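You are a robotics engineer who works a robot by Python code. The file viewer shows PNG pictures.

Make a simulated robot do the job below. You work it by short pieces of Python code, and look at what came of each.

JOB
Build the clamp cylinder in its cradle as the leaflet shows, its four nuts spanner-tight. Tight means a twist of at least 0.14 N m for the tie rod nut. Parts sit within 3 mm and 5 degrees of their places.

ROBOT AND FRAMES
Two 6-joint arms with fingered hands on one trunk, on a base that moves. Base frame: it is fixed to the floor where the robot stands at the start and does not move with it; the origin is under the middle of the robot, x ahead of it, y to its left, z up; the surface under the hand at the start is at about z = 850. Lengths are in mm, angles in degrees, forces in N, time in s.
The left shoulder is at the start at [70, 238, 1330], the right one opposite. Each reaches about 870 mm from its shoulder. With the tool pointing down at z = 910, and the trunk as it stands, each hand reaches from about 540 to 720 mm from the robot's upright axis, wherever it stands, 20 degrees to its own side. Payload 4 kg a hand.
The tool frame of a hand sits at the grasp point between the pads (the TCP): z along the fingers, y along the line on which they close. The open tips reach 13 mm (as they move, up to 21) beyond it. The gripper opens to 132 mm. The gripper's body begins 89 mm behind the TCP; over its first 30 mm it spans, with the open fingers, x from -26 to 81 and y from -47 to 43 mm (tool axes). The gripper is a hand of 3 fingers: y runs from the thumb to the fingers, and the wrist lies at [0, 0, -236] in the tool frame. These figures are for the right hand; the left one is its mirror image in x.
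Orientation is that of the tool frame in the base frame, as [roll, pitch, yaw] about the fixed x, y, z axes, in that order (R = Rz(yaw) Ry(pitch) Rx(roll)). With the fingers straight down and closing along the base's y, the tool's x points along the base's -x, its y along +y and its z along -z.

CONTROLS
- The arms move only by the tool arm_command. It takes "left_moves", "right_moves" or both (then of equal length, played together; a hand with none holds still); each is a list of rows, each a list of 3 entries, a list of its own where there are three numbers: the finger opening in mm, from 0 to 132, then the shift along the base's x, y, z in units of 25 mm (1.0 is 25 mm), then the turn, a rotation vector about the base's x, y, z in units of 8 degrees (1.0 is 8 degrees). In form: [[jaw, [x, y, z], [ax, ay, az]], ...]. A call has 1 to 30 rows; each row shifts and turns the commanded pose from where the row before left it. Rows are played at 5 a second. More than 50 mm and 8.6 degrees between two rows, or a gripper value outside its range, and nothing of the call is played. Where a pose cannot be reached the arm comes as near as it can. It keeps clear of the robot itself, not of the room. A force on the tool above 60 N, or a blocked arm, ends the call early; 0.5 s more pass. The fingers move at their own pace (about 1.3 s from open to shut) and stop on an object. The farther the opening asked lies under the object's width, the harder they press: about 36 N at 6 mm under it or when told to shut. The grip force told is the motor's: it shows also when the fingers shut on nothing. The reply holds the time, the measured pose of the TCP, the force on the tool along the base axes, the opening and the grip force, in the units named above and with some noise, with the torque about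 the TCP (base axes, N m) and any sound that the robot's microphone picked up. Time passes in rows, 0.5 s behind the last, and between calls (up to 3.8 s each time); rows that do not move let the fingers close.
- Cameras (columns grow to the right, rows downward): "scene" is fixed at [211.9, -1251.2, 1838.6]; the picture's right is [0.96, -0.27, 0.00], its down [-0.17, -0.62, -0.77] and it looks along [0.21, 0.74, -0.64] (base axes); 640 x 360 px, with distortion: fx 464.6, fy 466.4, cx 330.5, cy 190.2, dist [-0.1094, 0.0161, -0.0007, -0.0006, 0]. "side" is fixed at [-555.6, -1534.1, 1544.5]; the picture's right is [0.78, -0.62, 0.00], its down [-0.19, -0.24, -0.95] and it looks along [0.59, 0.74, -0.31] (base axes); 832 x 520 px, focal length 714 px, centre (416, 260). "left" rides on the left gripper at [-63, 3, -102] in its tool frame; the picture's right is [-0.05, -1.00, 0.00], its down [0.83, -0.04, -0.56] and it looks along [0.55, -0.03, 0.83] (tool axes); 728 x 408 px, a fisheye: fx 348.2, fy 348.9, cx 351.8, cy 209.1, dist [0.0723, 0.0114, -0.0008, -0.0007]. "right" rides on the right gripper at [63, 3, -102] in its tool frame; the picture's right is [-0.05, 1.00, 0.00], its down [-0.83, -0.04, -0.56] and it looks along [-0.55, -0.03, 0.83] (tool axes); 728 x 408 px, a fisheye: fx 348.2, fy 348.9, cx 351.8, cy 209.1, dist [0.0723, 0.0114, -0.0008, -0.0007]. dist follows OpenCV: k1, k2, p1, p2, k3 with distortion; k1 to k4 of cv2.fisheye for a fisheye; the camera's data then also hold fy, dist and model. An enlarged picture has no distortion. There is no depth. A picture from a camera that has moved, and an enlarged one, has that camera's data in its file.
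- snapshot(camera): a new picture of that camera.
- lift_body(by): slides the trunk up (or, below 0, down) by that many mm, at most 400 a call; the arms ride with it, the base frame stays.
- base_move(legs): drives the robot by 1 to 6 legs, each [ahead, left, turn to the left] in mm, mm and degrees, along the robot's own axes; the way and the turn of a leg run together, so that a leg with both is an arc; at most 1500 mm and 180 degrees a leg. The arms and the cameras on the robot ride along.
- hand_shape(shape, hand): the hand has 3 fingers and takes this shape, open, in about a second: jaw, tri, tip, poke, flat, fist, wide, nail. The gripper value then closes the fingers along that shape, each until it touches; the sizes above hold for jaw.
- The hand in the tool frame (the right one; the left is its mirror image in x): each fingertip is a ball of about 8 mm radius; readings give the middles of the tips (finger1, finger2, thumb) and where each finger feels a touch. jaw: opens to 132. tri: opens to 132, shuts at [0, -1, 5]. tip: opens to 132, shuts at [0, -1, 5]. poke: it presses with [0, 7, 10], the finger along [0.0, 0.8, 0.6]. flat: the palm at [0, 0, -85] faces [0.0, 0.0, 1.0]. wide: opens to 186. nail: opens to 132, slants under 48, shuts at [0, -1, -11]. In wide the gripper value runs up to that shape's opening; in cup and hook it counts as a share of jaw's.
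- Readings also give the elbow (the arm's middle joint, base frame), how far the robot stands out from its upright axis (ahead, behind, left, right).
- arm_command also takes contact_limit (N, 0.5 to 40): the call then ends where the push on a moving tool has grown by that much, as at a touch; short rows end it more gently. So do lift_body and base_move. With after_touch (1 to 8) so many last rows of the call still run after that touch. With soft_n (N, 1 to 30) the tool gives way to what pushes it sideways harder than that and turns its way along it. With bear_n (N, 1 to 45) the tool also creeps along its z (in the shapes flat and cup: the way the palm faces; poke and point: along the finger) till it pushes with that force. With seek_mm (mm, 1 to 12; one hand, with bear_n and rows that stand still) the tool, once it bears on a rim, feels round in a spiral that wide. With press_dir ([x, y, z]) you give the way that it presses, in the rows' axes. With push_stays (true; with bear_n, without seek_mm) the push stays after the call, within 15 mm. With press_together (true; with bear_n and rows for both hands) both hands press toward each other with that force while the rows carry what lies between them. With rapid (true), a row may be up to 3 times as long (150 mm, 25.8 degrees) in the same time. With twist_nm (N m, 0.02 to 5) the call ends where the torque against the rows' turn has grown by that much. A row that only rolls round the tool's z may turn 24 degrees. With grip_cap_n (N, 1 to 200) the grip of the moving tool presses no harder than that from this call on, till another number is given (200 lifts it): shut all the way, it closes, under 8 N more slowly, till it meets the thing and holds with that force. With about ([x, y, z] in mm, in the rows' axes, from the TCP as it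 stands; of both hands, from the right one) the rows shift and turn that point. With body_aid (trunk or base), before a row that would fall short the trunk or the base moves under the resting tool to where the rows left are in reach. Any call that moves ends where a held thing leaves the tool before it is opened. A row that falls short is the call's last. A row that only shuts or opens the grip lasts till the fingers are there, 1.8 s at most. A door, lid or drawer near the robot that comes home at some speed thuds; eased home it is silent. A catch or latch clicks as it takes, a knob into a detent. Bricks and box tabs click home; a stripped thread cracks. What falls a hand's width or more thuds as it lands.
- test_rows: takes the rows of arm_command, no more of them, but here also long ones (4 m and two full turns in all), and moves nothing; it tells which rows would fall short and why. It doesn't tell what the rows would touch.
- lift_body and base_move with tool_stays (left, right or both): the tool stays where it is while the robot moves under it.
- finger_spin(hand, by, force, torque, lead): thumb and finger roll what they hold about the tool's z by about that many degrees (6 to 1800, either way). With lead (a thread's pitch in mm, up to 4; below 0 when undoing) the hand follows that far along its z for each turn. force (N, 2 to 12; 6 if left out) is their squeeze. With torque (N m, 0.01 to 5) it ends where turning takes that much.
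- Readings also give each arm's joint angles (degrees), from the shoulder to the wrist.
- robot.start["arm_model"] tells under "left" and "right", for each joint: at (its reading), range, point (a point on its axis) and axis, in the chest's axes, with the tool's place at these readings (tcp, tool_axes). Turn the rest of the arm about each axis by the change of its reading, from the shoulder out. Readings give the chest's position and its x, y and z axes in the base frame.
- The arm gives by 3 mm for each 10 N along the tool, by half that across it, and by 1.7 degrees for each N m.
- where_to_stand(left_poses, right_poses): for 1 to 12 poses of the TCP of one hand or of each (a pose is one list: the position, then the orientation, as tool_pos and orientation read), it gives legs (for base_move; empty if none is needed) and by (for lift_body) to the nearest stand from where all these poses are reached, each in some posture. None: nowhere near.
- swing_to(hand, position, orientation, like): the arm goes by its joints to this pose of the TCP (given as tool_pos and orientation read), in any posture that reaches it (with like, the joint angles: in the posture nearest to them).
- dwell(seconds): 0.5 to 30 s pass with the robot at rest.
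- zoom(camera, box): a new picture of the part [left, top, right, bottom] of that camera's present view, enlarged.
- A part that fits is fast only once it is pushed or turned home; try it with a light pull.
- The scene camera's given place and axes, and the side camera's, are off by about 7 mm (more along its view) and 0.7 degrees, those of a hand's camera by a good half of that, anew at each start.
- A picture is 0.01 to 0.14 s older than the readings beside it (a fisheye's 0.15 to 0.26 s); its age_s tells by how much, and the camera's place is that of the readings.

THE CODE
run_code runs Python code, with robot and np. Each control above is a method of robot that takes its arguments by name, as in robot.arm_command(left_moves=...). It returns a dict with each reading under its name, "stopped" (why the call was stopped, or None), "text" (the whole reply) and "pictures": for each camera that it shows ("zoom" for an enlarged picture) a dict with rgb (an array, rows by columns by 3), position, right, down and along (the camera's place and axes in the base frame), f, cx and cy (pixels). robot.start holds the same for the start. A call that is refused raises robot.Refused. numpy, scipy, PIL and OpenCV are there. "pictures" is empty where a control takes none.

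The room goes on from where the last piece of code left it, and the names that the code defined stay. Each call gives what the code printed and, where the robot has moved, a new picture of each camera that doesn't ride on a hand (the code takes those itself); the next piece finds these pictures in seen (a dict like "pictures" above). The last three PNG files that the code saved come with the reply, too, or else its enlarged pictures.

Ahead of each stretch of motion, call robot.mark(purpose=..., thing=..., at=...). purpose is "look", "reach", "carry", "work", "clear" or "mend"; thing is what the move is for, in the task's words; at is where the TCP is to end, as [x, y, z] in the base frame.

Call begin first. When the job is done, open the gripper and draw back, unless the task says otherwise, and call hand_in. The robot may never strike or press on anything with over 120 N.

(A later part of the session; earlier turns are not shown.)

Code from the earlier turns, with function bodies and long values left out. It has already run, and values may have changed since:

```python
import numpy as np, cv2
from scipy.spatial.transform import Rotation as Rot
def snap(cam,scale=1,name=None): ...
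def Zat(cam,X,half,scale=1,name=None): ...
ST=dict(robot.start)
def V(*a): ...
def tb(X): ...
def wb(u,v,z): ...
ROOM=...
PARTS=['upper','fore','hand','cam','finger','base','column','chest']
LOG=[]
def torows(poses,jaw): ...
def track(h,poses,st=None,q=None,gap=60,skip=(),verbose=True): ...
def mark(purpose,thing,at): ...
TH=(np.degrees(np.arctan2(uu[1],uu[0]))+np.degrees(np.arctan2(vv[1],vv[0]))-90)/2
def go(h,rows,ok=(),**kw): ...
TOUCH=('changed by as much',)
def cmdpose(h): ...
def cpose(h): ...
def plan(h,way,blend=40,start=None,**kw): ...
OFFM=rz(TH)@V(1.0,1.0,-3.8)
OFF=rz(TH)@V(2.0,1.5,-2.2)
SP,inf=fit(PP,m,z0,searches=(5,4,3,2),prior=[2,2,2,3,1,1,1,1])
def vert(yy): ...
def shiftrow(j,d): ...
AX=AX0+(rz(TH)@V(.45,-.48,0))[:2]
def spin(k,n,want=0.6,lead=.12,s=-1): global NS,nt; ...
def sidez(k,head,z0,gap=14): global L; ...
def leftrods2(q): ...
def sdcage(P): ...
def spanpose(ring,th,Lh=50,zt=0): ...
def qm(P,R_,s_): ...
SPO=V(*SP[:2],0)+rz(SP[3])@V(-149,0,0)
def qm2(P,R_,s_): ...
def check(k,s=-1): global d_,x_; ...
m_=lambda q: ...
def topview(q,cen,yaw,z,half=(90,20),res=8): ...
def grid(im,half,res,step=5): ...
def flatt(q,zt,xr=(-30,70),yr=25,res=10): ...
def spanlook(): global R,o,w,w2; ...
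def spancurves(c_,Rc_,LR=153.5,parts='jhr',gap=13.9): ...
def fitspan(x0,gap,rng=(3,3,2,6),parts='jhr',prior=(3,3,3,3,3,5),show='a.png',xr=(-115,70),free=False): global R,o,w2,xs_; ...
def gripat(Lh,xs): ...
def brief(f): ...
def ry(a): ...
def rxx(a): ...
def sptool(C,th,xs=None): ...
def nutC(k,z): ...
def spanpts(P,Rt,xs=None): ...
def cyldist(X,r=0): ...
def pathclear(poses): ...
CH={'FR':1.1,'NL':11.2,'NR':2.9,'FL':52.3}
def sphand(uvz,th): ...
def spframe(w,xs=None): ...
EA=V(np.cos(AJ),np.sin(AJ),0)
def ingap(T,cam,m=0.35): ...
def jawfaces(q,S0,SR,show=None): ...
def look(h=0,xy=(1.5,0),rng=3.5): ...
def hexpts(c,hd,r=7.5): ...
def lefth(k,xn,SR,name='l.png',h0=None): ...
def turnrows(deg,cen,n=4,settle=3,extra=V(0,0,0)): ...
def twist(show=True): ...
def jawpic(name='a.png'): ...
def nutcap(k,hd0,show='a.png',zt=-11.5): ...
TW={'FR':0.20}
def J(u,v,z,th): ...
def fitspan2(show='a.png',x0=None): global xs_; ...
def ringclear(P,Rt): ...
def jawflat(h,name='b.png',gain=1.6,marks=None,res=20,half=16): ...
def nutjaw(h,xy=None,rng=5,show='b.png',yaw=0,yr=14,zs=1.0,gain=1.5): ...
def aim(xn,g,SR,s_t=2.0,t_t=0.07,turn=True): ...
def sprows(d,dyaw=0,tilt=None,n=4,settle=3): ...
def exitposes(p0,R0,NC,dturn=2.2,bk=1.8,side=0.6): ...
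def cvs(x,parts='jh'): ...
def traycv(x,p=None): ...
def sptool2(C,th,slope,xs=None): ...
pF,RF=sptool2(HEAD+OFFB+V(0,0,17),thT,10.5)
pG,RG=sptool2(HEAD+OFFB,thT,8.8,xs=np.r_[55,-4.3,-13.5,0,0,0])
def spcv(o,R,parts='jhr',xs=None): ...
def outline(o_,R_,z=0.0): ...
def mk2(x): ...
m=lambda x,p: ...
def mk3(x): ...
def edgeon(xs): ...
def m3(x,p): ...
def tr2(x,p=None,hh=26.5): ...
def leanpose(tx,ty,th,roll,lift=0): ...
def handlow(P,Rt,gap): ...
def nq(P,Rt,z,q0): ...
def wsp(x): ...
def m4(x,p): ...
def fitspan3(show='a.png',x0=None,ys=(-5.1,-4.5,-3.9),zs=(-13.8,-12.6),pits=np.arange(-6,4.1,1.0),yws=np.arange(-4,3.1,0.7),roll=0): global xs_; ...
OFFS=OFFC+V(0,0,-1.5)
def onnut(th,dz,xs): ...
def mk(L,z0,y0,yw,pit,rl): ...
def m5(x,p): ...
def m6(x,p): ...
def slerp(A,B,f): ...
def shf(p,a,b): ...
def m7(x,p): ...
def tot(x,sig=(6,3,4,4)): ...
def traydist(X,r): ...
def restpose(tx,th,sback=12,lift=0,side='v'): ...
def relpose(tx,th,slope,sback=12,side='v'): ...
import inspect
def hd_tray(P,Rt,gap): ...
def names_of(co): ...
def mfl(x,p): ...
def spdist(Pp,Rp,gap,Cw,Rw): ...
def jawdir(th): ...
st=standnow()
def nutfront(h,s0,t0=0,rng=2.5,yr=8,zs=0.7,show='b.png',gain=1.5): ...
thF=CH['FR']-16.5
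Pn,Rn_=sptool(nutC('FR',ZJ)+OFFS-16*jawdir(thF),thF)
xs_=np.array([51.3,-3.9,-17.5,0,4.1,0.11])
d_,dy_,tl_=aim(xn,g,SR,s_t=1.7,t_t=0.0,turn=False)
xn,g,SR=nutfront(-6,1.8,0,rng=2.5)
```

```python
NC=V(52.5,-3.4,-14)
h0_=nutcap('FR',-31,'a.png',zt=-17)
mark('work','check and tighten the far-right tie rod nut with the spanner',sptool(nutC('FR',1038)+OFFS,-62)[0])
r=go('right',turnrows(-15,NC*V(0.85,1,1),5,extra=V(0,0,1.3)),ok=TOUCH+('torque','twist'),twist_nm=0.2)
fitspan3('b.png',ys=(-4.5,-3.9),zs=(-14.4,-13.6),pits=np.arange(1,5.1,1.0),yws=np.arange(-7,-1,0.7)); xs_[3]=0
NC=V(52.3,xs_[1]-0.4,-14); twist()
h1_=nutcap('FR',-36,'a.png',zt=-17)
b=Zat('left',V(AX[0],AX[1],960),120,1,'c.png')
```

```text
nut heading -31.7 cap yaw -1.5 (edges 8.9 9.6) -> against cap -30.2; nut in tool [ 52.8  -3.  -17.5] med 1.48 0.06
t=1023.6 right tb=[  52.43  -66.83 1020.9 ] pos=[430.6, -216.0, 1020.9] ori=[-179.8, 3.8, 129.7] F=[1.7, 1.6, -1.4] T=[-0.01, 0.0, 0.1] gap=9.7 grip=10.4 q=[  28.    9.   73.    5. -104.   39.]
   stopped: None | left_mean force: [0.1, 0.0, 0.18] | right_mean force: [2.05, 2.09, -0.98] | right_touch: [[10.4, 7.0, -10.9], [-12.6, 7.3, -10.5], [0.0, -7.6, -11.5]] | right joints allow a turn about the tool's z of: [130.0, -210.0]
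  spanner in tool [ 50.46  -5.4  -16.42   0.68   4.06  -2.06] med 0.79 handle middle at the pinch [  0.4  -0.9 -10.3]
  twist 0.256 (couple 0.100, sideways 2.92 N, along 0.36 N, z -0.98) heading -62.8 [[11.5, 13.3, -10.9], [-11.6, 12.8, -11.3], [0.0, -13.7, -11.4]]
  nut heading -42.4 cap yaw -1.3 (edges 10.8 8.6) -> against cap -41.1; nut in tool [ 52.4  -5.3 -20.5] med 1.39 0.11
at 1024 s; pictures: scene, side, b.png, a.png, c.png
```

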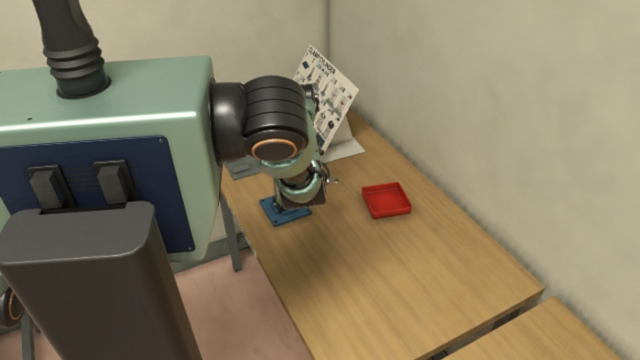

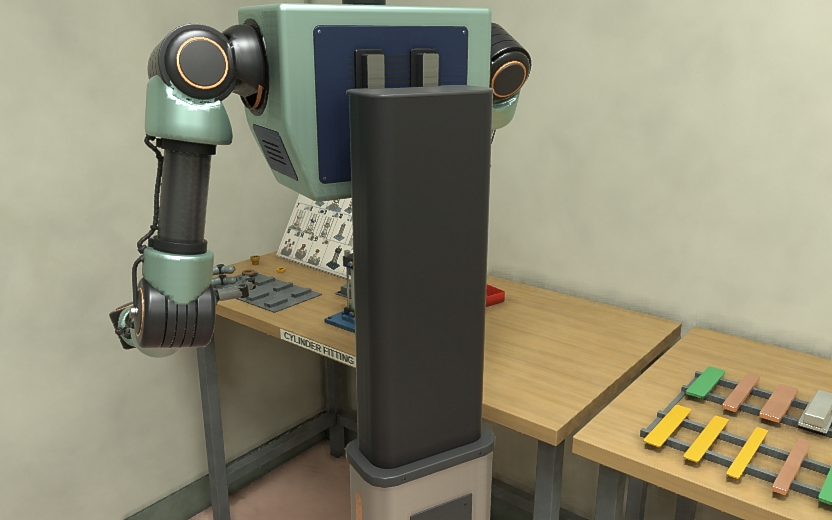

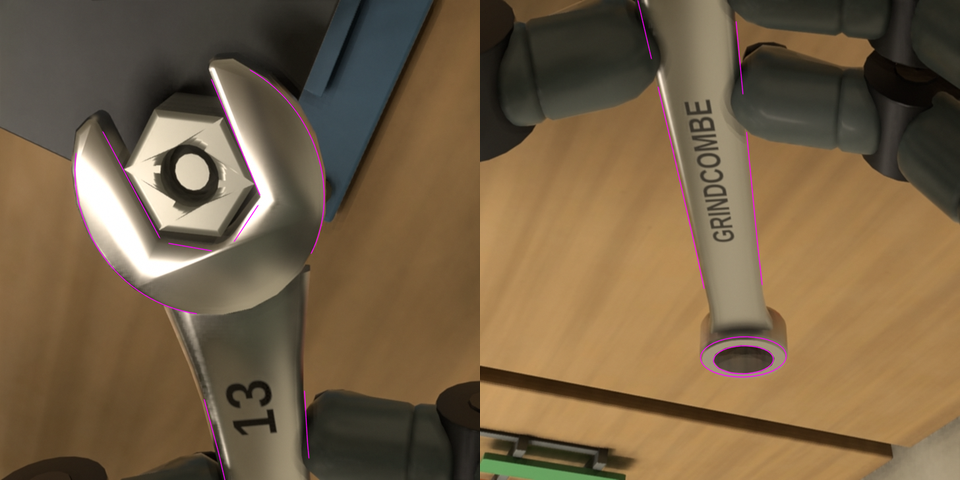

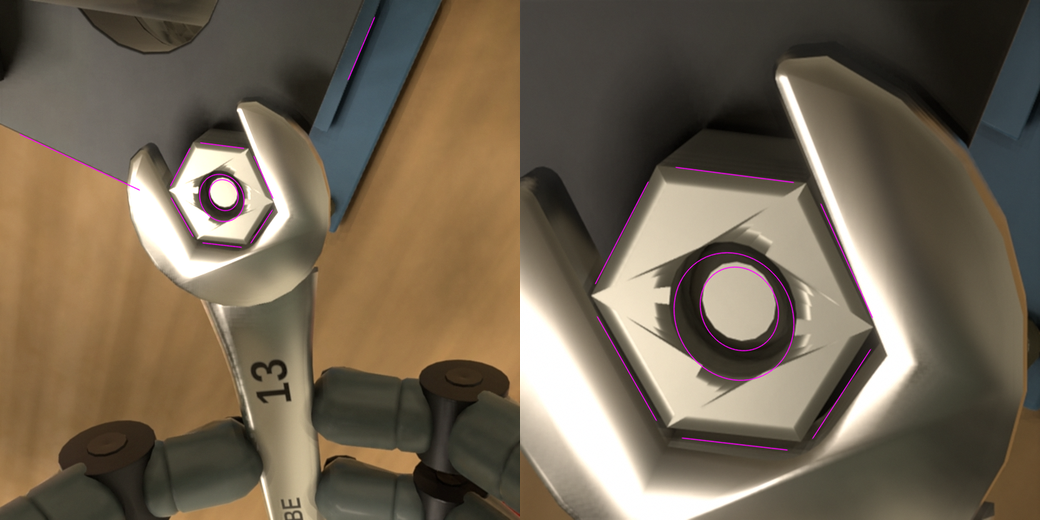

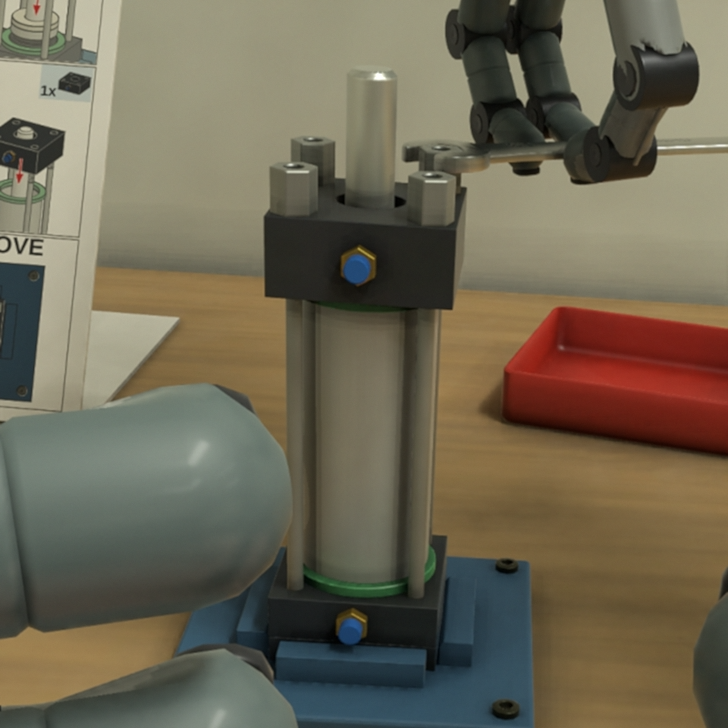

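```python
TW['FR']=0.25; CH['FR']=-41.5
base_keys=set(LOG[-1].keys())
for e_ in LOG:
    if 500<e_['t']<830 and 'right_tool_pos' in e_:
        ex={k_:v_ for k_,v_ in e_.items() if k_ not in base_keys and 'joints allow' not in k_ and 'touch' not in k_ and 'mean' not in k_ and 'stopped in row' not in k_}
        if ex or 'roll' in e_['text']:
            p_=tb(e_['right_tool_pos']); print('%.0f'%e_['t'],p_.round(),e_['right_ft_torque'],str(ex)[:330])
```

```text
at 1024 s; pictures: none, as the robot has not moved
```

```python
for e_ in LOG:
    if 540<e_['t']<800 and 'right_tool_pos' in e_:
        p_=tb(e_['right_tool_pos'])
        if np.hypot(p_[0],p_[1])<60 and p_[2]>1000:
            print('%.0f'%e_['t'],p_.round(),'yaw %.0f'%e_['right_orientation'][2],'Tz',e_['right_ft_torque'][2],'grip',e_['right_finger_force'],str(e_['stopped'])[:70])
```

```text
555 [  21.  -22. 1055.] yaw 98 Tz 0.02 grip 0.0 None
557 [  21.  -22. 1040.] yaw 144 Tz 0.02 grip 0.0 None
565 [  22.  -22. 1038.] yaw 158 Tz 0.02 grip 0.0 None
572 [  23.  -23. 1038.] yaw 158 Tz 0.0 grip 0.1 None
582 [  23.  -20. 1036.] yaw 98 Tz -0.04 grip 0.1 None
596 [ -19.  -19. 1056.] yaw 48 Tz 0.0 grip 5.6 None
601 [ -21.  -20. 1043.] yaw 65 Tz -0.05 grip 5.7 stopped in row 21 (right hand): the force on the tool changed by as mu
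611 [ -20.  -17. 1040.] yaw 68 Tz 0.0 grip 0.0 None
621 [ -21.  -19. 1041.] yaw 68 Tz -0.03 grip 0.1 None
632 [ -21.  -19. 1039.] yaw 68 Tz 0.01 grip 0.1 None
642 [ -21.  -19. 1038.] yaw 68 Tz 0.01 grip 0.1 None
653 [ -21.  -19. 1038.] yaw 68 Tz -0.02 grip 0.1 None
664 [ -21.  -19. 1038.] yaw 68 Tz -0.01 grip 0.1 None
675 [ -22.  -20. 1038.] yaw 68 Tz 0.03 grip 0.1 None
681 [ -18.  -18. 1038.] yaw 7 Tz 0.0 grip 0.2 None
708 [  26.   19. 1055.] yaw -136 Tz 0.0 grip 5.5 None
713 [  26.   21. 1043.] yaw -114 Tz -0.01 grip 5.5 stopped in row 22 (right hand): the force on the tool changed by as mu
723 [  26.   20. 1040.] yaw -112 Tz 0.0 grip 0.1 None
733 [  26.   20. 1039.] yaw -112 Tz -0.02 grip 0.1 None
744 [  26.   19. 1040.] yaw -112 Tz 0.05 grip 0.1 None
754 [  28.   20. 1040.] yaw -112 Tz 0.03 grip 0.0 None
765 [  28.   20. 1040.] yaw -112 Tz 0.0 grip 0.0 None
776 [  28.   20. 1040.] yaw -113 Tz -0.01 grip 0.0 None
787 [  28.   20. 1038.] yaw -112 Tz 0.0 grip 0.0 None
798 [  29.   19. 1038.] yaw -112 Tz 0.03 grip 0.1 None
at 1024 s; pictures: none, as the robot has not moved
```

```python
r=go('right',turnrows(6.5,NC*V(0.7,1,1),4,settle=2),ok=TOUCH+('torque','twist'))
twist()
fitspan3('a.png',ys=(-4.5,-3.9),zs=(-14.4,-13.6),pits=np.arange(2,5.1,1.0),yws=np.arange(-2.8,2.2,0.7)); xs_[3]=0
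xn,g,SR=nutfront(-6,1.8,0,rng=2)
for e_ in LOG:
    if 798<=e_['t']<860 and 'right_tool_pos' in e_:
        b_=e_['robot x, y, heading']
        print('%.0f'%e_['t'],tb(e_['right_tool_pos']).round(),e_['right_orientation'],np.round(e_['right_joint angles']).astype(int),tb(V(b_[0],b_[1],0))[:2].round(),round(b_[2]-TH),e_['chest position'][2],e_['right_finger_gap'])
```

```text
t=1024.9 right tb=[  54.87  -65.53 1020.8 ] pos=[432.7, -214.2, 1020.8] ori=[-179.9, 3.7, 135.7] F=[2.3, -1.1, -0.4] T=[0.03, -0.01, -0.02] gap=10.1 grip=9.8 q=[  28.    9.   72.    5. -103.   33.]
   stopped: None | left_mean force: [-0.04, -0.03, 0.48] | right_mean force: [1.25, -0.76, -1.06] | right_touch: [[12.4, 7.1, -10.6], [-10.7, 5.4, -10.7], [-0.3, -7.7, -11.7]] | right joints allow a turn about the tool's z of: [140.0, -200.0]
  twist -0.011 (couple -0.020, sideways 0.33 N, along -1.35 N, z -1.06) heading -56.8 [[11.5, 13.3, -10.9], [-12.3, 11.9, -10.6], [0.0, -13.7, -11.4]]
  spanner in tool [ 50.45  -3.02 -17.66   1.56   4.87   0.71] med 0.77 handle middle at the pinch [  0.4  -1.1 -10.8]
  nut: along/across jaws 1.79 0.45 yaw 0.2 under jaws -6.9 tilt [-1.2  0.2] med 0.47
808 [  26.   20. 1039.] [179.8, 0.0, -172.5] [ 41   2   0  56   2 -96 -17] [-439. -472.] 69 1492.2 14.1
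815 [  23.   20. 1036.] [-179.7, 0.2, -172.4] [ 41   2   0  55   1 -96 -17] [-439. -472.] 69 1492.2 13.2
820 [ -41. -514.  894.] [179.6, -0.4, -168.9] [-61  45   0 115  27 -50   3] [-439. -472.] 69 1492.3 14.2
821 [ -42. -512.  896.] [179.6, -0.4, -168.9] [-60  45   0 115  27 -50   4] [-439. -472.] 69 1492.4 124.4
824 [ -41. -517.  857.] [179.8, -0.1, -168.4] [-55  36   0 107  26 -50  -7] [-439. -472.] 69 1492.4 24.6
827 [ -43. -516.  847.] [179.8, -0.1, -168.4] [-53  34   0 105  26 -50  -9] [-439. -472.] 69 1492.4 24.5
829 [ -42. -516.  846.] [179.8, -0.1, -168.5] [-53  34   0 105  26 -50  -9] [-439. -472.] 69 1492.3 10.4
830 [ -42. -517.  868.] [179.8, -0.1, -168.4] [-56  38   0 109  26 -50  -5] [-439. -472.] 69 1492.4 7.3
832 [ -42. -516.  855.] [179.8, -0.1, -168.4] [-54  35   0 106  26 -50  -8] [-439. -472.] 69 1492.4 0.3
833 [ -16. -515.  851.] [-179.9, -0.3, -163.3] [-52  39   0 103  31 -49 -14] [-439. -472.] 69 1492.4 22.6
835 [ -17. -514.  847.] [-179.9, -0.3, -163.3] [-52  38   0 103  30 -49 -15] [-439. -472.] 69 1492.4 22.6
837 [ -19. -513.  845.] [180.0, -0.3, -163.3] [-52  37   0 102  30 -49 -15] [-439. -472.] 69 1492.4 10.0
838 [ -19. -515.  864.] [-179.9, -0.3, -163.3] [-55  41   0 106  31 -49 -11] [-439. -472.] 69 1492.3 9.0
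844 [ -54. -129.  876.] [179.6, 0.2, -107.7] [  8   0   0  76   1 -83 -81] [-439. -472.] 69 1493.2 8.5
845 [ -51. -128.  858.] [180.0, 3.0, -107.6] [  7   0   0  74   0 -78 -81] [-439. -472.] 69 1493.3 8.5
848 [ -52. -128.  857.] [180.0, 4.6, -107.5] [  6   0   0  74  -1 -76 -81] [-439. -472.] 69 1493.3 25.0
851 [ -58. -141.  846.] [178.9, 0.4, -107.2] [  6   1   0  72   2 -78 -82] [-439. -472.] 69 1493.3 25.3
852 [ -58. -141.  846.] [178.9, 0.4, -107.2] [  7   1   0  72   2 -78 -82] [-439. -472.] 69 1493.3 10.3
854 [ -59. -141.  871.] [-179.8, -4.4, -107.7] [  9   0   0  73   1 -86 -81] [-439. -472.] 69 1493.3 9.7
858 [  78.  -33. 1037.] [-179.4, -3.0, 177.3] [  36   12    0   62   13 -100  -11] [-439. -472.] 69 1492.0 9.7
860 [  81.  -30. 1029.] [-179.7, -2.5, 176.0] [ 36  12   0  60  12 -98 -10] [-439. -472.] 69 1492.0 9.3
at 1025 s; pictures: scene, side, a.png, b.png
```

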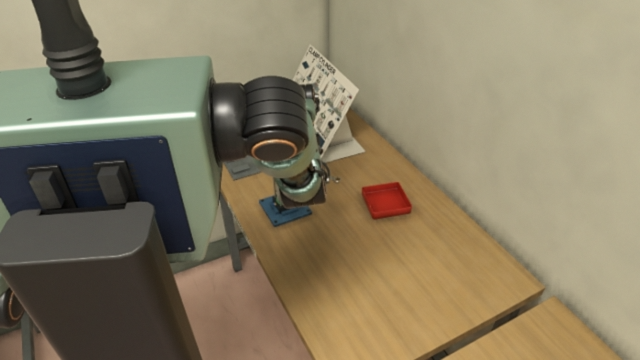

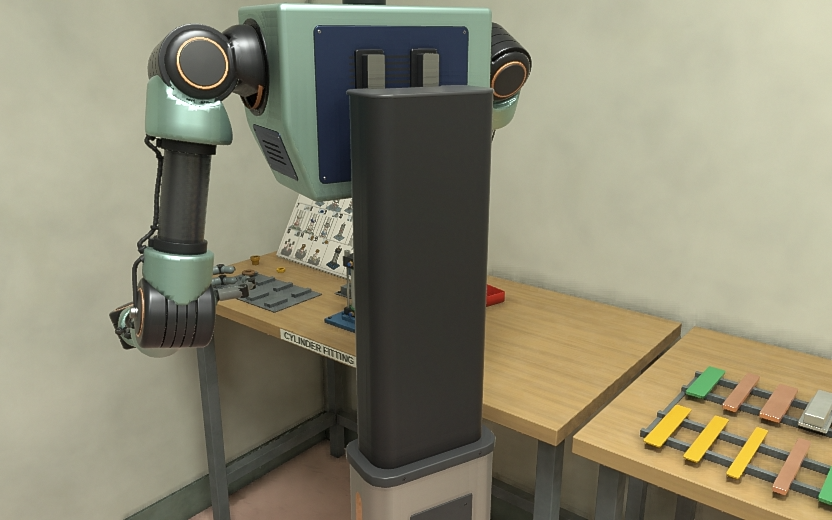

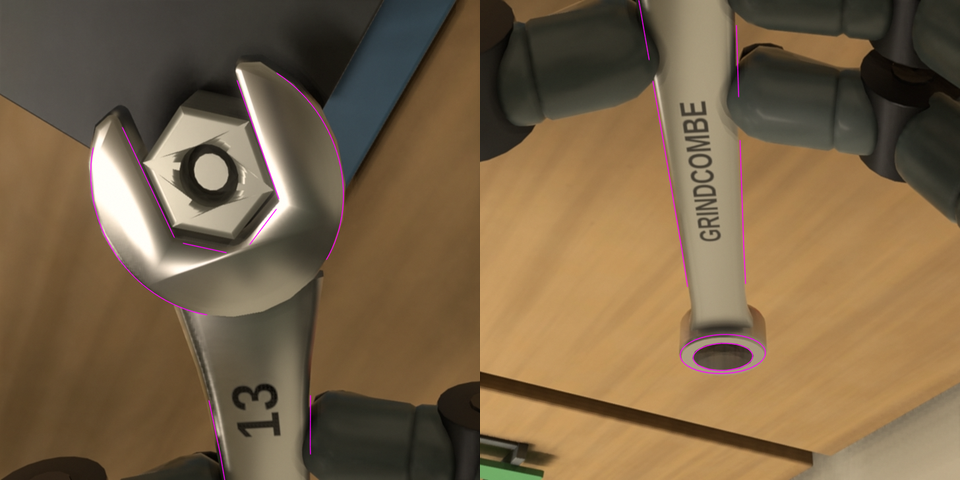

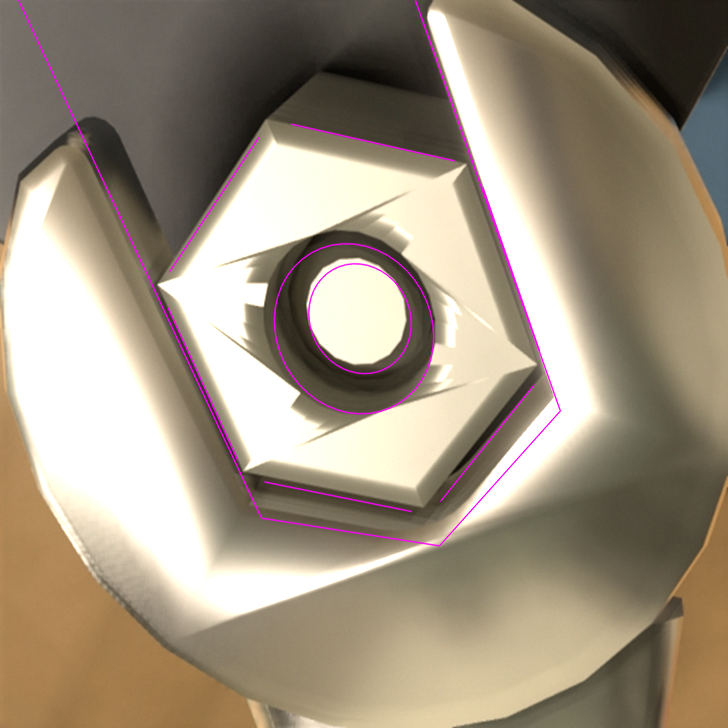

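```python
S0_,SR_=spframe(snap('right')); a_=SR_@EA; a_[2]=0; a_/=np.linalg.norm(a_)
Pp,Rp=cpose('right'); Cs=Pp+Rp@xs_[:3]
print(SPO,tb(np.r_[SPO[:2],0]),SP)
thP=SP[3]-TH
Rflat=vert(thP+90)
def spose(u,v,ztcp,th,pit=0):
    Rt=vert(th+90)@ry(-pit)
    c=Rt@xs_[:3]; P=wb(u,v,0)-c; P[2]=ztcp
    return P,Rt
print(Rot.from_matrix(spose(0,0,0,-57,3)[1]).as_euler('xyz',degrees=True))
st0=(Pp-17*a_,Rp)
way=[(Pp-45*a_,Rp),spose(0,-280,985,-25,2),spose(-75,-495,925,-3,2)]
poses=plan('right',way,blend=60,start=st0,v=34); pathclear(poses); track('right',poses)
P2,R2=spose(-91,-513.6,848,thP,2); print(tb(P2),nq(P2,R2,st[3],[-53,34,105,26,-50,-9]))
```

```text
[ 387.13 -683.31    0.  ] [ -91.19 -513.64    0.  ] [ 533.36 -654.69  862.62   11.08   10.7     7.29    5.55    2.8 ]
[-180.     3.   135.5]
  spanner [  0   7  20  44  78 113 148 183 218 252 278 305 332 361 389 409 419] 
  fingers [ 36  46  65  81  99 118 140 165 192 221 250 280 308 332 355 372 381]
  16 rows; q min [ -61.   11.   71.    6. -104.   14.] max [ 29.  54. 121.  37. -53.  32.] end [-61.  53. 120.  27. -53.  14.] margin 4.8 max step 7.6 clear (44, 'prod/cam')
[ -39.91 -511.86  848.  ] [-52, 32, 105, 22, -51, -7]
at 1025 s; pictures: scene, side
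```

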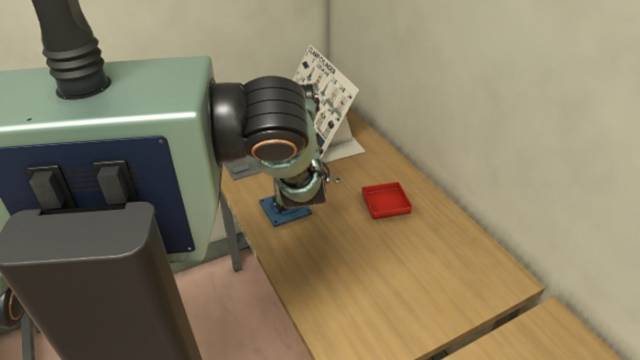

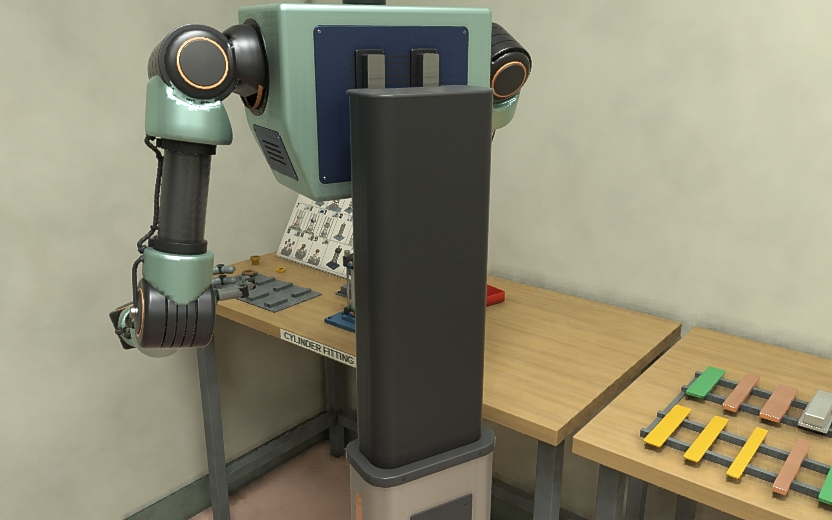

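```python
mark('clear','spanner off the far-right tie rod nut',Pp-17*a_)
r=go('right',sprows(-17*a_,0,None,n=5,settle=0),ok=(),contact_limit=2.5)
way=[(cpose('right')[0]-28*a_,Rp),spose(0,-280,985,-25,2),spose(-75,-495,922,-3,2)]
poses=plan('right',way,blend=60,v=32)
mark('carry','spanner back to its place on the bench',P2)
r=go('right',torows(poses,0),ok=())
print(ST['right_fingertips'],ST['right_touch'])
pr=snap('right',1,'a.png')
b=Zat('scene',cpose('right')[0],150,1,'b.png')
```

```text
t=1026.3 right tb=[  68.86  -77.23 1023.5 ] pos=[448.9, -222.6, 1023.5] ori=[-179.9, 3.7, 135.7] F=[-0.8, -0.3, -1.0] T=[0.0, 0.0, 0.01] gap=10.2 grip=9.8 q=[  28.   11.   74.    7. -103.   32.]
   stopped: None | right_touch: [[11.5, 7.3, -11.4], [-12.1, 5.6, -10.9], [-0.3, -7.9, -11.2]] | right joints allow a turn about the tool's z of: [140.0, -200.0]
t=1030.7 right tb=[ -25.07 -493.88  920.7 ] pos=[447.4, -649.7, 920.7] ori=[179.7, 1.9, -170.5] F=[0.0, 0.1, -1.4] T=[0.03, 0.02, -0.02] gap=10.2 grip=10.0 q=[-61.  52. 120.  26. -52.  14.]
   stopped: None | right_touch: [[12.7, 7.1, -12.6], [-11.0, 4.9, -10.7], [0.2, -8.0, -12.1]] | right joints allow a turn about the tool's z of: [160.0, -180.0]
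[[11.5, 13.3, -10.9], [-12.3, 11.9, -10.6], [0.0, -13.7, -11.4]] [[12.7, 7.1, -12.6], [-11.0, 4.9, -10.7], [0.2, -8.0, -12.1]]
at 1031 s; pictures: scene, side, a.png, b.png
```

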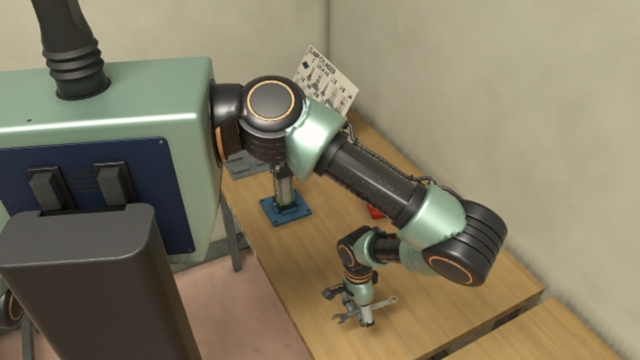

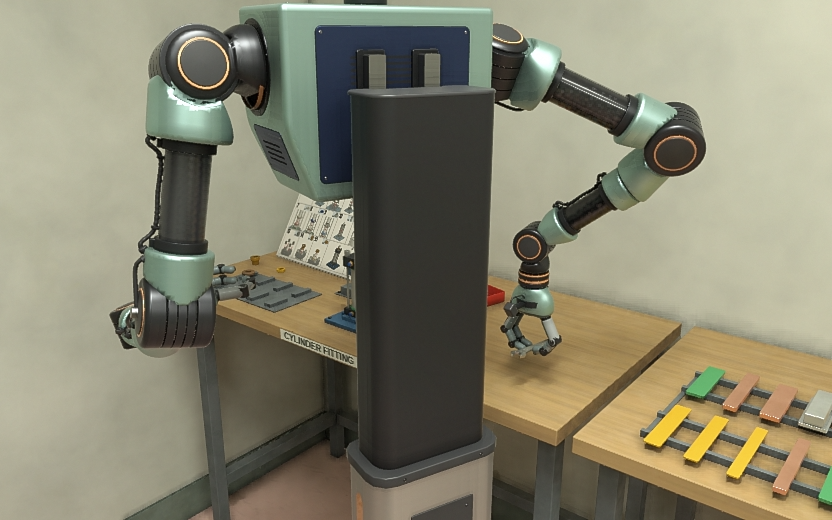

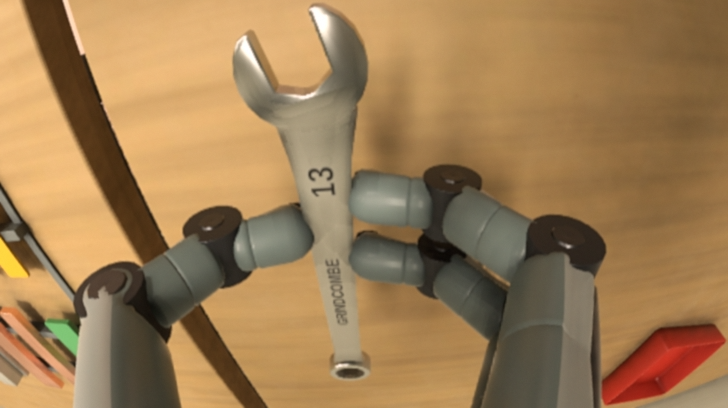

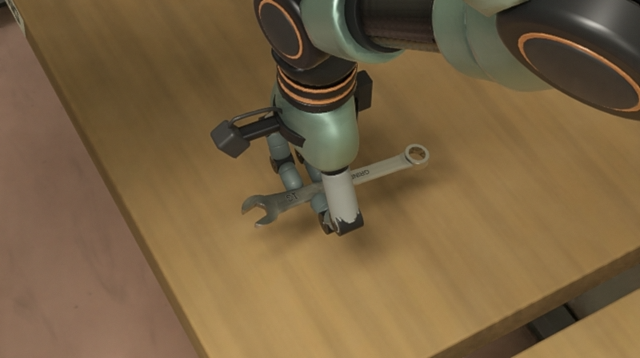

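```python
P2,R2=spose(-91,-513.6,851,thP,3)
poses=plan('right',[(P2+V(0,0,25),R2),(P2,R2)],blend=20,v=18)
r=go('right',torows(poses,0),ok=())
r=go('right',[shiftrow(0,V(0,0,-1.5)) for _ in range(5)],ok=TOUCH,contact_limit=2)
print(cmdpose('right'))
pr=snap('right',1,'a.png')
b=Zat('side',cpose('right')[0],110,1,'b.png')
```

```text
t=1032.6 right tb=[ -38.51 -510.57  850.6 ] pos=[437.9, -668.9, 850.6] ori=[-179.8, 3.1, -168.8] F=[0.3, 0.3, -1.1] T=[0.01, 0.01, 0.02] gap=10.2 grip=10.0 q=[-53.  32. 106.  20. -51.  -6.]
   stopped: None | right_touch: [[11.5, 7.7, -11.9], [-11.9, 6.3, -11.0], [0.2, -8.0, -11.9]] | right joints allow a turn about the tool's z of: [170.0, -160.0]
t=1034.1 right tb=[ -40.61 -512.66  846.9 ] pos=[436.3, -671.4, 846.9] ori=[-179.9, 3.1, -168.8] F=[-0.6, 1.0, -0.2] T=[0.03, 0.02, -0.02] gap=10.3 grip=10.2 q=[-53.  31. 106.  20. -51.  -7.]
   stopped: stopped in row 5 (right hand): the force on the tool changed by as much as was asked; the commanded pose now lies on the row's line, as far along as the tool got | right_touch: [[11.6, 8.3, -10.6], [-11.2, 5.5, -11.0], [-0.1, -8.4, -12.0]] | right joints allow a turn about the tool's z of: [180.0, -160.0] | stopped in row 5 (right hand): the force on the tool changed by as much as was asked; the commanded pose now lies on the row's line, as far along as the tool got
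[ 437.17 -670.43  846.73]
at 1034 s; pictures: scene, side, a.png, b.png
```

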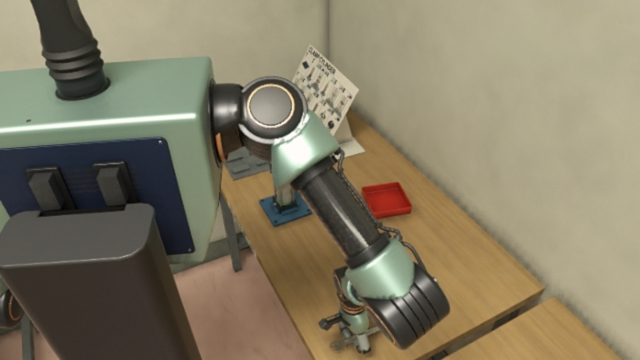

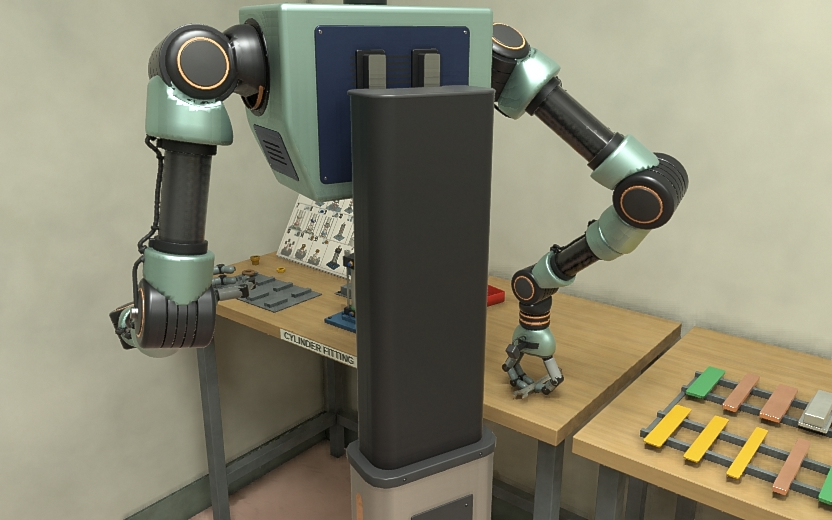

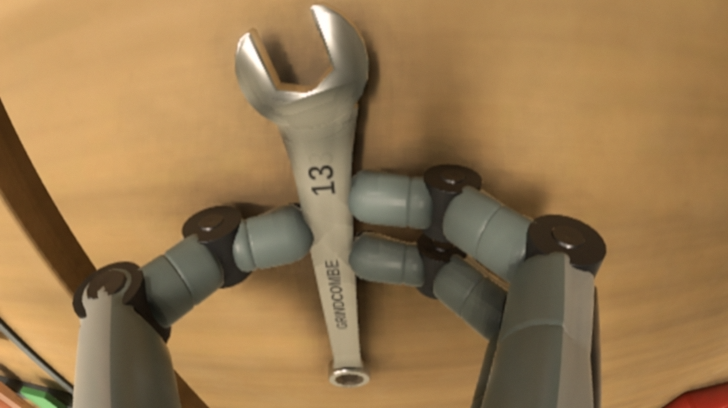

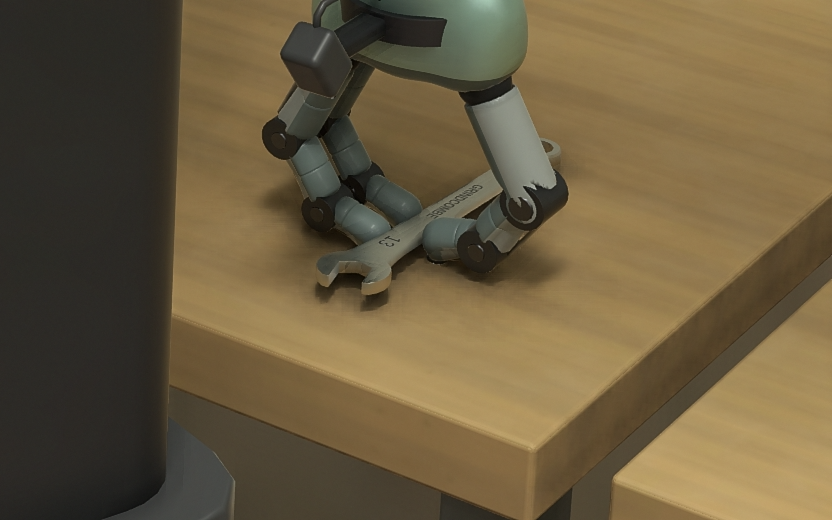

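```python
last=None
for e_ in LOG:
    if 'robot x, y, heading' in e_ and e_['t']<545:
        b_=e_['robot x, y, heading']; key=(round(b_[0],-1),round(b_[1],-1),round(b_[2]))
        if key!=last:
            print('%.0f'%e_['t'],'base',tb(V(b_[0],b_[1],0))[:2].round(),round(b_[2]-TH),'z',round(e_['chest position'][2]),'L',tb(e_['left_tool_pos']).round(),np.round(e_['left_joint angles']).astype(int),'R',tb(e_['right_tool_pos']).round(),np.round(e_['right_joint angles']).astype(int),e_['stands out'])
        last=key
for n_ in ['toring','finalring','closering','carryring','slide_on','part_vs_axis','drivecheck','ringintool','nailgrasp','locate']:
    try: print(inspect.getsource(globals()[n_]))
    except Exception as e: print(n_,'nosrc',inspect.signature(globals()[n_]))
```

```text
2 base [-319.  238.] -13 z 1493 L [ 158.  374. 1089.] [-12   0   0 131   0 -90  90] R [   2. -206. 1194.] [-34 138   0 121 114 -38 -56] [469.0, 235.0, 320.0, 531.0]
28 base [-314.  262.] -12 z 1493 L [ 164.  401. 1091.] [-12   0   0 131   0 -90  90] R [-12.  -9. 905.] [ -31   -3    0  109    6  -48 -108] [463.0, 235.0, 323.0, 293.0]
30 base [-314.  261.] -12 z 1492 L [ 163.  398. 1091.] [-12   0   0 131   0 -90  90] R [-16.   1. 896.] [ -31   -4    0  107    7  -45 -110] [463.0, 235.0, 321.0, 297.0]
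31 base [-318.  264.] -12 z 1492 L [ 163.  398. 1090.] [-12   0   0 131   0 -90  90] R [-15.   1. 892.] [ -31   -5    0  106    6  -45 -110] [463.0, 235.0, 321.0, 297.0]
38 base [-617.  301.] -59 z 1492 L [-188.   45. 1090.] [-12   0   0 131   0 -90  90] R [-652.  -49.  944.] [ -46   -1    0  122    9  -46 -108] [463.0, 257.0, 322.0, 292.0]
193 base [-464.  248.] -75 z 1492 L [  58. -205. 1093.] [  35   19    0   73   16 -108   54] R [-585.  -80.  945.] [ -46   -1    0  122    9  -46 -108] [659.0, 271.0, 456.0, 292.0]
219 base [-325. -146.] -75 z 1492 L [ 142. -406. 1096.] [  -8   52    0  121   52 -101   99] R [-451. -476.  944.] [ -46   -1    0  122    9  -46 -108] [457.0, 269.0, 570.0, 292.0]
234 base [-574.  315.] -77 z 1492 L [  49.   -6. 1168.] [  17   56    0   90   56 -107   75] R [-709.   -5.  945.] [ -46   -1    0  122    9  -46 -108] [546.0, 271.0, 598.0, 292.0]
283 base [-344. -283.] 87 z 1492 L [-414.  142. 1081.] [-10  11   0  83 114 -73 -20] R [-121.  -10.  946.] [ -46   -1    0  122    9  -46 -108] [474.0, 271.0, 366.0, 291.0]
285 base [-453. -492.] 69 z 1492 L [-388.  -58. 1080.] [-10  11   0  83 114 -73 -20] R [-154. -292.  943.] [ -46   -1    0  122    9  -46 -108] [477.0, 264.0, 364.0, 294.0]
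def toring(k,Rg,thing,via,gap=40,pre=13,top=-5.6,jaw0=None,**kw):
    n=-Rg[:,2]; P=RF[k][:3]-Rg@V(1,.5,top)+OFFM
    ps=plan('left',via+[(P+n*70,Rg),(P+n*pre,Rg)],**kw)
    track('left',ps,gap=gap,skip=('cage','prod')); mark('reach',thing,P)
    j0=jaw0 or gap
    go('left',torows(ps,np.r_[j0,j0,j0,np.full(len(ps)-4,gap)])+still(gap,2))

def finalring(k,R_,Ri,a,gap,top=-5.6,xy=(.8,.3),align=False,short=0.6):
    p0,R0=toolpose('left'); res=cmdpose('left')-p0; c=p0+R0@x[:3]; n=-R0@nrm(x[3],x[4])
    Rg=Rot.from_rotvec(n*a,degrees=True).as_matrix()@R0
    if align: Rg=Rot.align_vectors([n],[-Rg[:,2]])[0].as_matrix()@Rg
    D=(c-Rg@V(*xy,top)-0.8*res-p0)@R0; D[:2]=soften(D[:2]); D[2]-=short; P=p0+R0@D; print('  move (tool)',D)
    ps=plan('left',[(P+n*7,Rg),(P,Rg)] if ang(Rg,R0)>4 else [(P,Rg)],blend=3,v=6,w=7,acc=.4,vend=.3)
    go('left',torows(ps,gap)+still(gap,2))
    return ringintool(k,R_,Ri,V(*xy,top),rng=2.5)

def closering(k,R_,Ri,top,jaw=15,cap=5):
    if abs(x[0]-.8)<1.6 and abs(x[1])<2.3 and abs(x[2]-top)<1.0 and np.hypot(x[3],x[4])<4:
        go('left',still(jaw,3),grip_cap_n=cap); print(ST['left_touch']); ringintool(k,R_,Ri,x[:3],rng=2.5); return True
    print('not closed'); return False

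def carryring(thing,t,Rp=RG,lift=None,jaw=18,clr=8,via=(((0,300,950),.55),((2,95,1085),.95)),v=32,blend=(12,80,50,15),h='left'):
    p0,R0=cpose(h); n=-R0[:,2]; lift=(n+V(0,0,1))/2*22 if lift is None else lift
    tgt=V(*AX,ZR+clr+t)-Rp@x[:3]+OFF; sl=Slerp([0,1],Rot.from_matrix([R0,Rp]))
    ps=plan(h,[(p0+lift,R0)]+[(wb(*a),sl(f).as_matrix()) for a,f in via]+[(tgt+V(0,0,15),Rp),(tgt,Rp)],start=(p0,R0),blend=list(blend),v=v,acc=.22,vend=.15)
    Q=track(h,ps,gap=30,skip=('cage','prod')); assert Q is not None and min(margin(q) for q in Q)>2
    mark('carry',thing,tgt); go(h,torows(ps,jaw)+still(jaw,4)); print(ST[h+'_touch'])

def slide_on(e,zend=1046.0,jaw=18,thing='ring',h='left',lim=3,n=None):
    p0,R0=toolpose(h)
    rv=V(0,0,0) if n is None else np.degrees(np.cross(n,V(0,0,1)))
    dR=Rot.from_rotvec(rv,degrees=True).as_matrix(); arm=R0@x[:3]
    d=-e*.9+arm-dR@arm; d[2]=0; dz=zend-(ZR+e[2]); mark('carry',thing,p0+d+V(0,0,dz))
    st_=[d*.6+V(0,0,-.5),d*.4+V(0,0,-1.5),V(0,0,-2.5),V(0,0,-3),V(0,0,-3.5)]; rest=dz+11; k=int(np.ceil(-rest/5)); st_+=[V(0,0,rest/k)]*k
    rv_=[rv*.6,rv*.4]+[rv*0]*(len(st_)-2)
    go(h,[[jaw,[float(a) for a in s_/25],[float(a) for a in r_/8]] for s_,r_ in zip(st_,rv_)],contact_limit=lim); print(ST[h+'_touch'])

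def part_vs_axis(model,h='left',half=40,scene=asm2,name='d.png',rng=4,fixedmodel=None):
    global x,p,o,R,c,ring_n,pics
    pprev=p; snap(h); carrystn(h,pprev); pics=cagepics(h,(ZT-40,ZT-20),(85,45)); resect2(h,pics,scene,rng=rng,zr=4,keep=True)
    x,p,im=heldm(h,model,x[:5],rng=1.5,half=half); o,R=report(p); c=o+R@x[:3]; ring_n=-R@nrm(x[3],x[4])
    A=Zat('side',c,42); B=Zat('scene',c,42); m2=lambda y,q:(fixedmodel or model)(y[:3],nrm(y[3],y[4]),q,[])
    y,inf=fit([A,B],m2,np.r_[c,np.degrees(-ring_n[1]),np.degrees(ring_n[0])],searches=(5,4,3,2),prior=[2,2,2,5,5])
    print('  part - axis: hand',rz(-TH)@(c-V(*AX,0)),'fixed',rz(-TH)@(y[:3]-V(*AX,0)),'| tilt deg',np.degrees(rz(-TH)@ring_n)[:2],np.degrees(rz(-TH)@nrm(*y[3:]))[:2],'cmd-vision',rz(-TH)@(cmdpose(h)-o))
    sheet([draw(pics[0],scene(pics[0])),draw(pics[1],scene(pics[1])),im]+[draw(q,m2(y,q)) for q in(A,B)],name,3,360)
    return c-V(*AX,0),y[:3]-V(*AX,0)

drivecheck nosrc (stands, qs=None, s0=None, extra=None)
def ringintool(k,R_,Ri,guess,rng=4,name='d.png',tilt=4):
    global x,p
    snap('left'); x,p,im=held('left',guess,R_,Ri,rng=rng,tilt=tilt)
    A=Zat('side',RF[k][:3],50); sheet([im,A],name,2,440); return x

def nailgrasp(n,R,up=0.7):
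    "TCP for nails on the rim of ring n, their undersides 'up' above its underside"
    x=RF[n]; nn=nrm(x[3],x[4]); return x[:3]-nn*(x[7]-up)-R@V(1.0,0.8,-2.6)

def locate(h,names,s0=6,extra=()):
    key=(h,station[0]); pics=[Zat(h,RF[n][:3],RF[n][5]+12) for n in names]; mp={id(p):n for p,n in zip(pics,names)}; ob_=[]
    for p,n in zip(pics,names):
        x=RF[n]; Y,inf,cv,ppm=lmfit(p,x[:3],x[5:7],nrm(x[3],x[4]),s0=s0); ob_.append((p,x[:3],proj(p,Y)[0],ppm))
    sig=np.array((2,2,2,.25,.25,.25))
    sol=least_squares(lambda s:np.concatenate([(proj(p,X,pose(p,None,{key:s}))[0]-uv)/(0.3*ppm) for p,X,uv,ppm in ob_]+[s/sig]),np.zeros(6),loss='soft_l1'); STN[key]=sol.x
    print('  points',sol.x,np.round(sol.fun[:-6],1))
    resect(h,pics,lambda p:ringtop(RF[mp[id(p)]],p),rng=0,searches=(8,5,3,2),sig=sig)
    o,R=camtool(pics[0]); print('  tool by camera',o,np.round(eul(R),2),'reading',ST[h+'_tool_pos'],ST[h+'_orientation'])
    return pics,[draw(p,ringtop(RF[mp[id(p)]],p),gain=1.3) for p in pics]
at 1034 s; pictures: none, as the robot has not moved
```

```python
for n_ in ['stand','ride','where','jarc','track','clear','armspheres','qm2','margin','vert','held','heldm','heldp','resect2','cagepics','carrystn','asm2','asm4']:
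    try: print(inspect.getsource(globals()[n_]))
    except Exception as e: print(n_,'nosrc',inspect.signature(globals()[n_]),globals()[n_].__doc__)
print(ROOM.keys() if hasattr(ROOM,'keys') else ROOM); print(PARTS); print({k_:np.round(v_,2) for k_,v_ in RF.items()}); print(OFF,OFFM,RG,Rot.from_matrix(RG).as_euler('xyz',degrees=True))
```

```text
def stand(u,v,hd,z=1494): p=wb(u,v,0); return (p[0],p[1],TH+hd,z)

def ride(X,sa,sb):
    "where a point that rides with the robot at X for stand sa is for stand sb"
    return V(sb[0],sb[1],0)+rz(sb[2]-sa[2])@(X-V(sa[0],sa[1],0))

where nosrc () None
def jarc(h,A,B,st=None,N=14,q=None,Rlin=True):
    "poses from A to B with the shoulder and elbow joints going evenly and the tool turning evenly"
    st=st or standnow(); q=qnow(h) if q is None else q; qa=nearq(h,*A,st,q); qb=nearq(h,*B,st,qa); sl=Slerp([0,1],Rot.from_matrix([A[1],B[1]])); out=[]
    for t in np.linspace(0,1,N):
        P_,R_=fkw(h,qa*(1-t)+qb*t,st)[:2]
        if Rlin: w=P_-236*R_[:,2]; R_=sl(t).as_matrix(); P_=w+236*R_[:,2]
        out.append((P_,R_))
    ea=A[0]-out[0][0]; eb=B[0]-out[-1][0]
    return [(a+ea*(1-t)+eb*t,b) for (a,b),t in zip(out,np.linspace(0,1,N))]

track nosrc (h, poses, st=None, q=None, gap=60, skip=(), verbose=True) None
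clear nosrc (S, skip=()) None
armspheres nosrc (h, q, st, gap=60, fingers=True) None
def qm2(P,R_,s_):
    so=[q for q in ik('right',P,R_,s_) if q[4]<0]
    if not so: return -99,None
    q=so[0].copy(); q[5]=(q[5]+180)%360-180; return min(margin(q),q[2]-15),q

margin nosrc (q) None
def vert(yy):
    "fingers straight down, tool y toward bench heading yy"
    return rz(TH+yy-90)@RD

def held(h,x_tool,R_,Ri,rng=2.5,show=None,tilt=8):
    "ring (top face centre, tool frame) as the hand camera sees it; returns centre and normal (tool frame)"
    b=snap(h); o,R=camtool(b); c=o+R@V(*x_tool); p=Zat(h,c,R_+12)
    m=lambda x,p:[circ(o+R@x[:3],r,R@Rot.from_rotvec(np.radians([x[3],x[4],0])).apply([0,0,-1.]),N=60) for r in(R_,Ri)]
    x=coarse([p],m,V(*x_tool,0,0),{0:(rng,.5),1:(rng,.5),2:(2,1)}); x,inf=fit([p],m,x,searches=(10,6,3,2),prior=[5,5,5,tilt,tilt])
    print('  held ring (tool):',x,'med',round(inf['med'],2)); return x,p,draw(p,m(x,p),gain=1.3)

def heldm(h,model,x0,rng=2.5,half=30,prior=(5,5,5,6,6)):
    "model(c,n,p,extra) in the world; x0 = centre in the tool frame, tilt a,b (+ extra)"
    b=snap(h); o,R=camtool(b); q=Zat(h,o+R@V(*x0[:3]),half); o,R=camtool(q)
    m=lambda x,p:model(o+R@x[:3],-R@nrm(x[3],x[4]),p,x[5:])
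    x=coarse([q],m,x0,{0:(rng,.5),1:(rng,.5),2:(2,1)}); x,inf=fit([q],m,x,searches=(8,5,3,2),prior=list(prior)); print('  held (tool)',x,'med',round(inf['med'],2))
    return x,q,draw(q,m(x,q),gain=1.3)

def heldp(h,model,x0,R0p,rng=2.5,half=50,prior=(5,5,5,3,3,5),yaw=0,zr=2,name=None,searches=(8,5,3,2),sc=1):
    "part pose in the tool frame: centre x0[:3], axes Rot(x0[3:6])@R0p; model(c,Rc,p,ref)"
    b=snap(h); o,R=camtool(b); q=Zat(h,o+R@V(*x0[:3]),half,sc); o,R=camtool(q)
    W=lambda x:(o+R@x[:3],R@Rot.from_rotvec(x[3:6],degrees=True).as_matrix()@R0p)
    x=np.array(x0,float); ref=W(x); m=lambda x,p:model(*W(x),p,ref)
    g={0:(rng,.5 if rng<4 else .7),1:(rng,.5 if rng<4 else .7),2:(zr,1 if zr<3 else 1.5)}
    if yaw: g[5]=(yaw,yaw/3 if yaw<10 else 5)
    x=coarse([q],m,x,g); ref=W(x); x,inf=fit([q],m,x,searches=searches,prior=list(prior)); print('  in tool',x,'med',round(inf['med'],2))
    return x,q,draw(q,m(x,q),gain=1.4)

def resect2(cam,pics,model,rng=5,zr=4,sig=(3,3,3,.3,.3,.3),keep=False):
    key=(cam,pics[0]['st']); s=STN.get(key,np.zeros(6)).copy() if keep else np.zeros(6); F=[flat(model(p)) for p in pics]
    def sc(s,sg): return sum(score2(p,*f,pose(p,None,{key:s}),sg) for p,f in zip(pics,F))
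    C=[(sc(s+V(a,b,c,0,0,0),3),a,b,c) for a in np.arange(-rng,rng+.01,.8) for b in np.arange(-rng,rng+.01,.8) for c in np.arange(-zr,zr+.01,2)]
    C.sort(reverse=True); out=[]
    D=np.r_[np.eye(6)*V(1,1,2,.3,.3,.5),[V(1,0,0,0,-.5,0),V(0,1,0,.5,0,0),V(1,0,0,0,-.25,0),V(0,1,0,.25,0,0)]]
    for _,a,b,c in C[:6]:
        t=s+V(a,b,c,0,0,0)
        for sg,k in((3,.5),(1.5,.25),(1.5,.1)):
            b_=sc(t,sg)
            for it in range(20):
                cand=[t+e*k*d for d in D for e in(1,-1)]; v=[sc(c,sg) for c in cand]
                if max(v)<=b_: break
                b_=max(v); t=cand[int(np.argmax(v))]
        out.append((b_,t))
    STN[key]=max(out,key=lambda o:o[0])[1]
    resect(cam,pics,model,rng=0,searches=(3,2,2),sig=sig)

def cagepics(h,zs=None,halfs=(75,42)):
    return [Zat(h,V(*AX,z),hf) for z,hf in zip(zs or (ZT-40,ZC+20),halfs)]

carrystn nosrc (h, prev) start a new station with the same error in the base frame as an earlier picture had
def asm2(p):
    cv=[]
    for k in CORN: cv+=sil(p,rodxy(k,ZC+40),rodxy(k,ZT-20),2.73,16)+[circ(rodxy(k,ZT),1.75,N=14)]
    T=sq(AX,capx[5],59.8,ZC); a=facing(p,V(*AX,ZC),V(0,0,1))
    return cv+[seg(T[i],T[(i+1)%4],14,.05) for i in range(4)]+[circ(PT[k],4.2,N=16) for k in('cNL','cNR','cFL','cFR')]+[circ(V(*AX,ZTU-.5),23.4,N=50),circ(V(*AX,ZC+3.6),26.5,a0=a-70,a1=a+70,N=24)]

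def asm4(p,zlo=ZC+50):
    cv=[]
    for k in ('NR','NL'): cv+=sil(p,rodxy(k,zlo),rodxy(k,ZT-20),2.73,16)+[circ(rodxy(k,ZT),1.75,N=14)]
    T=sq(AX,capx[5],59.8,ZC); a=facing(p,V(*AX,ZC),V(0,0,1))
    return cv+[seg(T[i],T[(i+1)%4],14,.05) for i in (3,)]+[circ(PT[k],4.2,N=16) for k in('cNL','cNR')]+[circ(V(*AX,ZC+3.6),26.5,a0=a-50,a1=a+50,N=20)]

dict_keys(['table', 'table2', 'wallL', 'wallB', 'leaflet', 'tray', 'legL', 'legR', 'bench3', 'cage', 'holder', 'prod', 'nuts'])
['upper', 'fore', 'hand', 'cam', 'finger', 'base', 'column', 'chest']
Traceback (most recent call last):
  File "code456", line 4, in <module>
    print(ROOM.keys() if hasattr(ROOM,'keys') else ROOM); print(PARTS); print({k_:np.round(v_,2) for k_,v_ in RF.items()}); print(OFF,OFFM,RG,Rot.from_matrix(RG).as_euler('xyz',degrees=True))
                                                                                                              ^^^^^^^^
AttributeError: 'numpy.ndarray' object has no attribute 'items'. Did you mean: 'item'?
at 1034 s; pictures: none, as the robot has not moved
```

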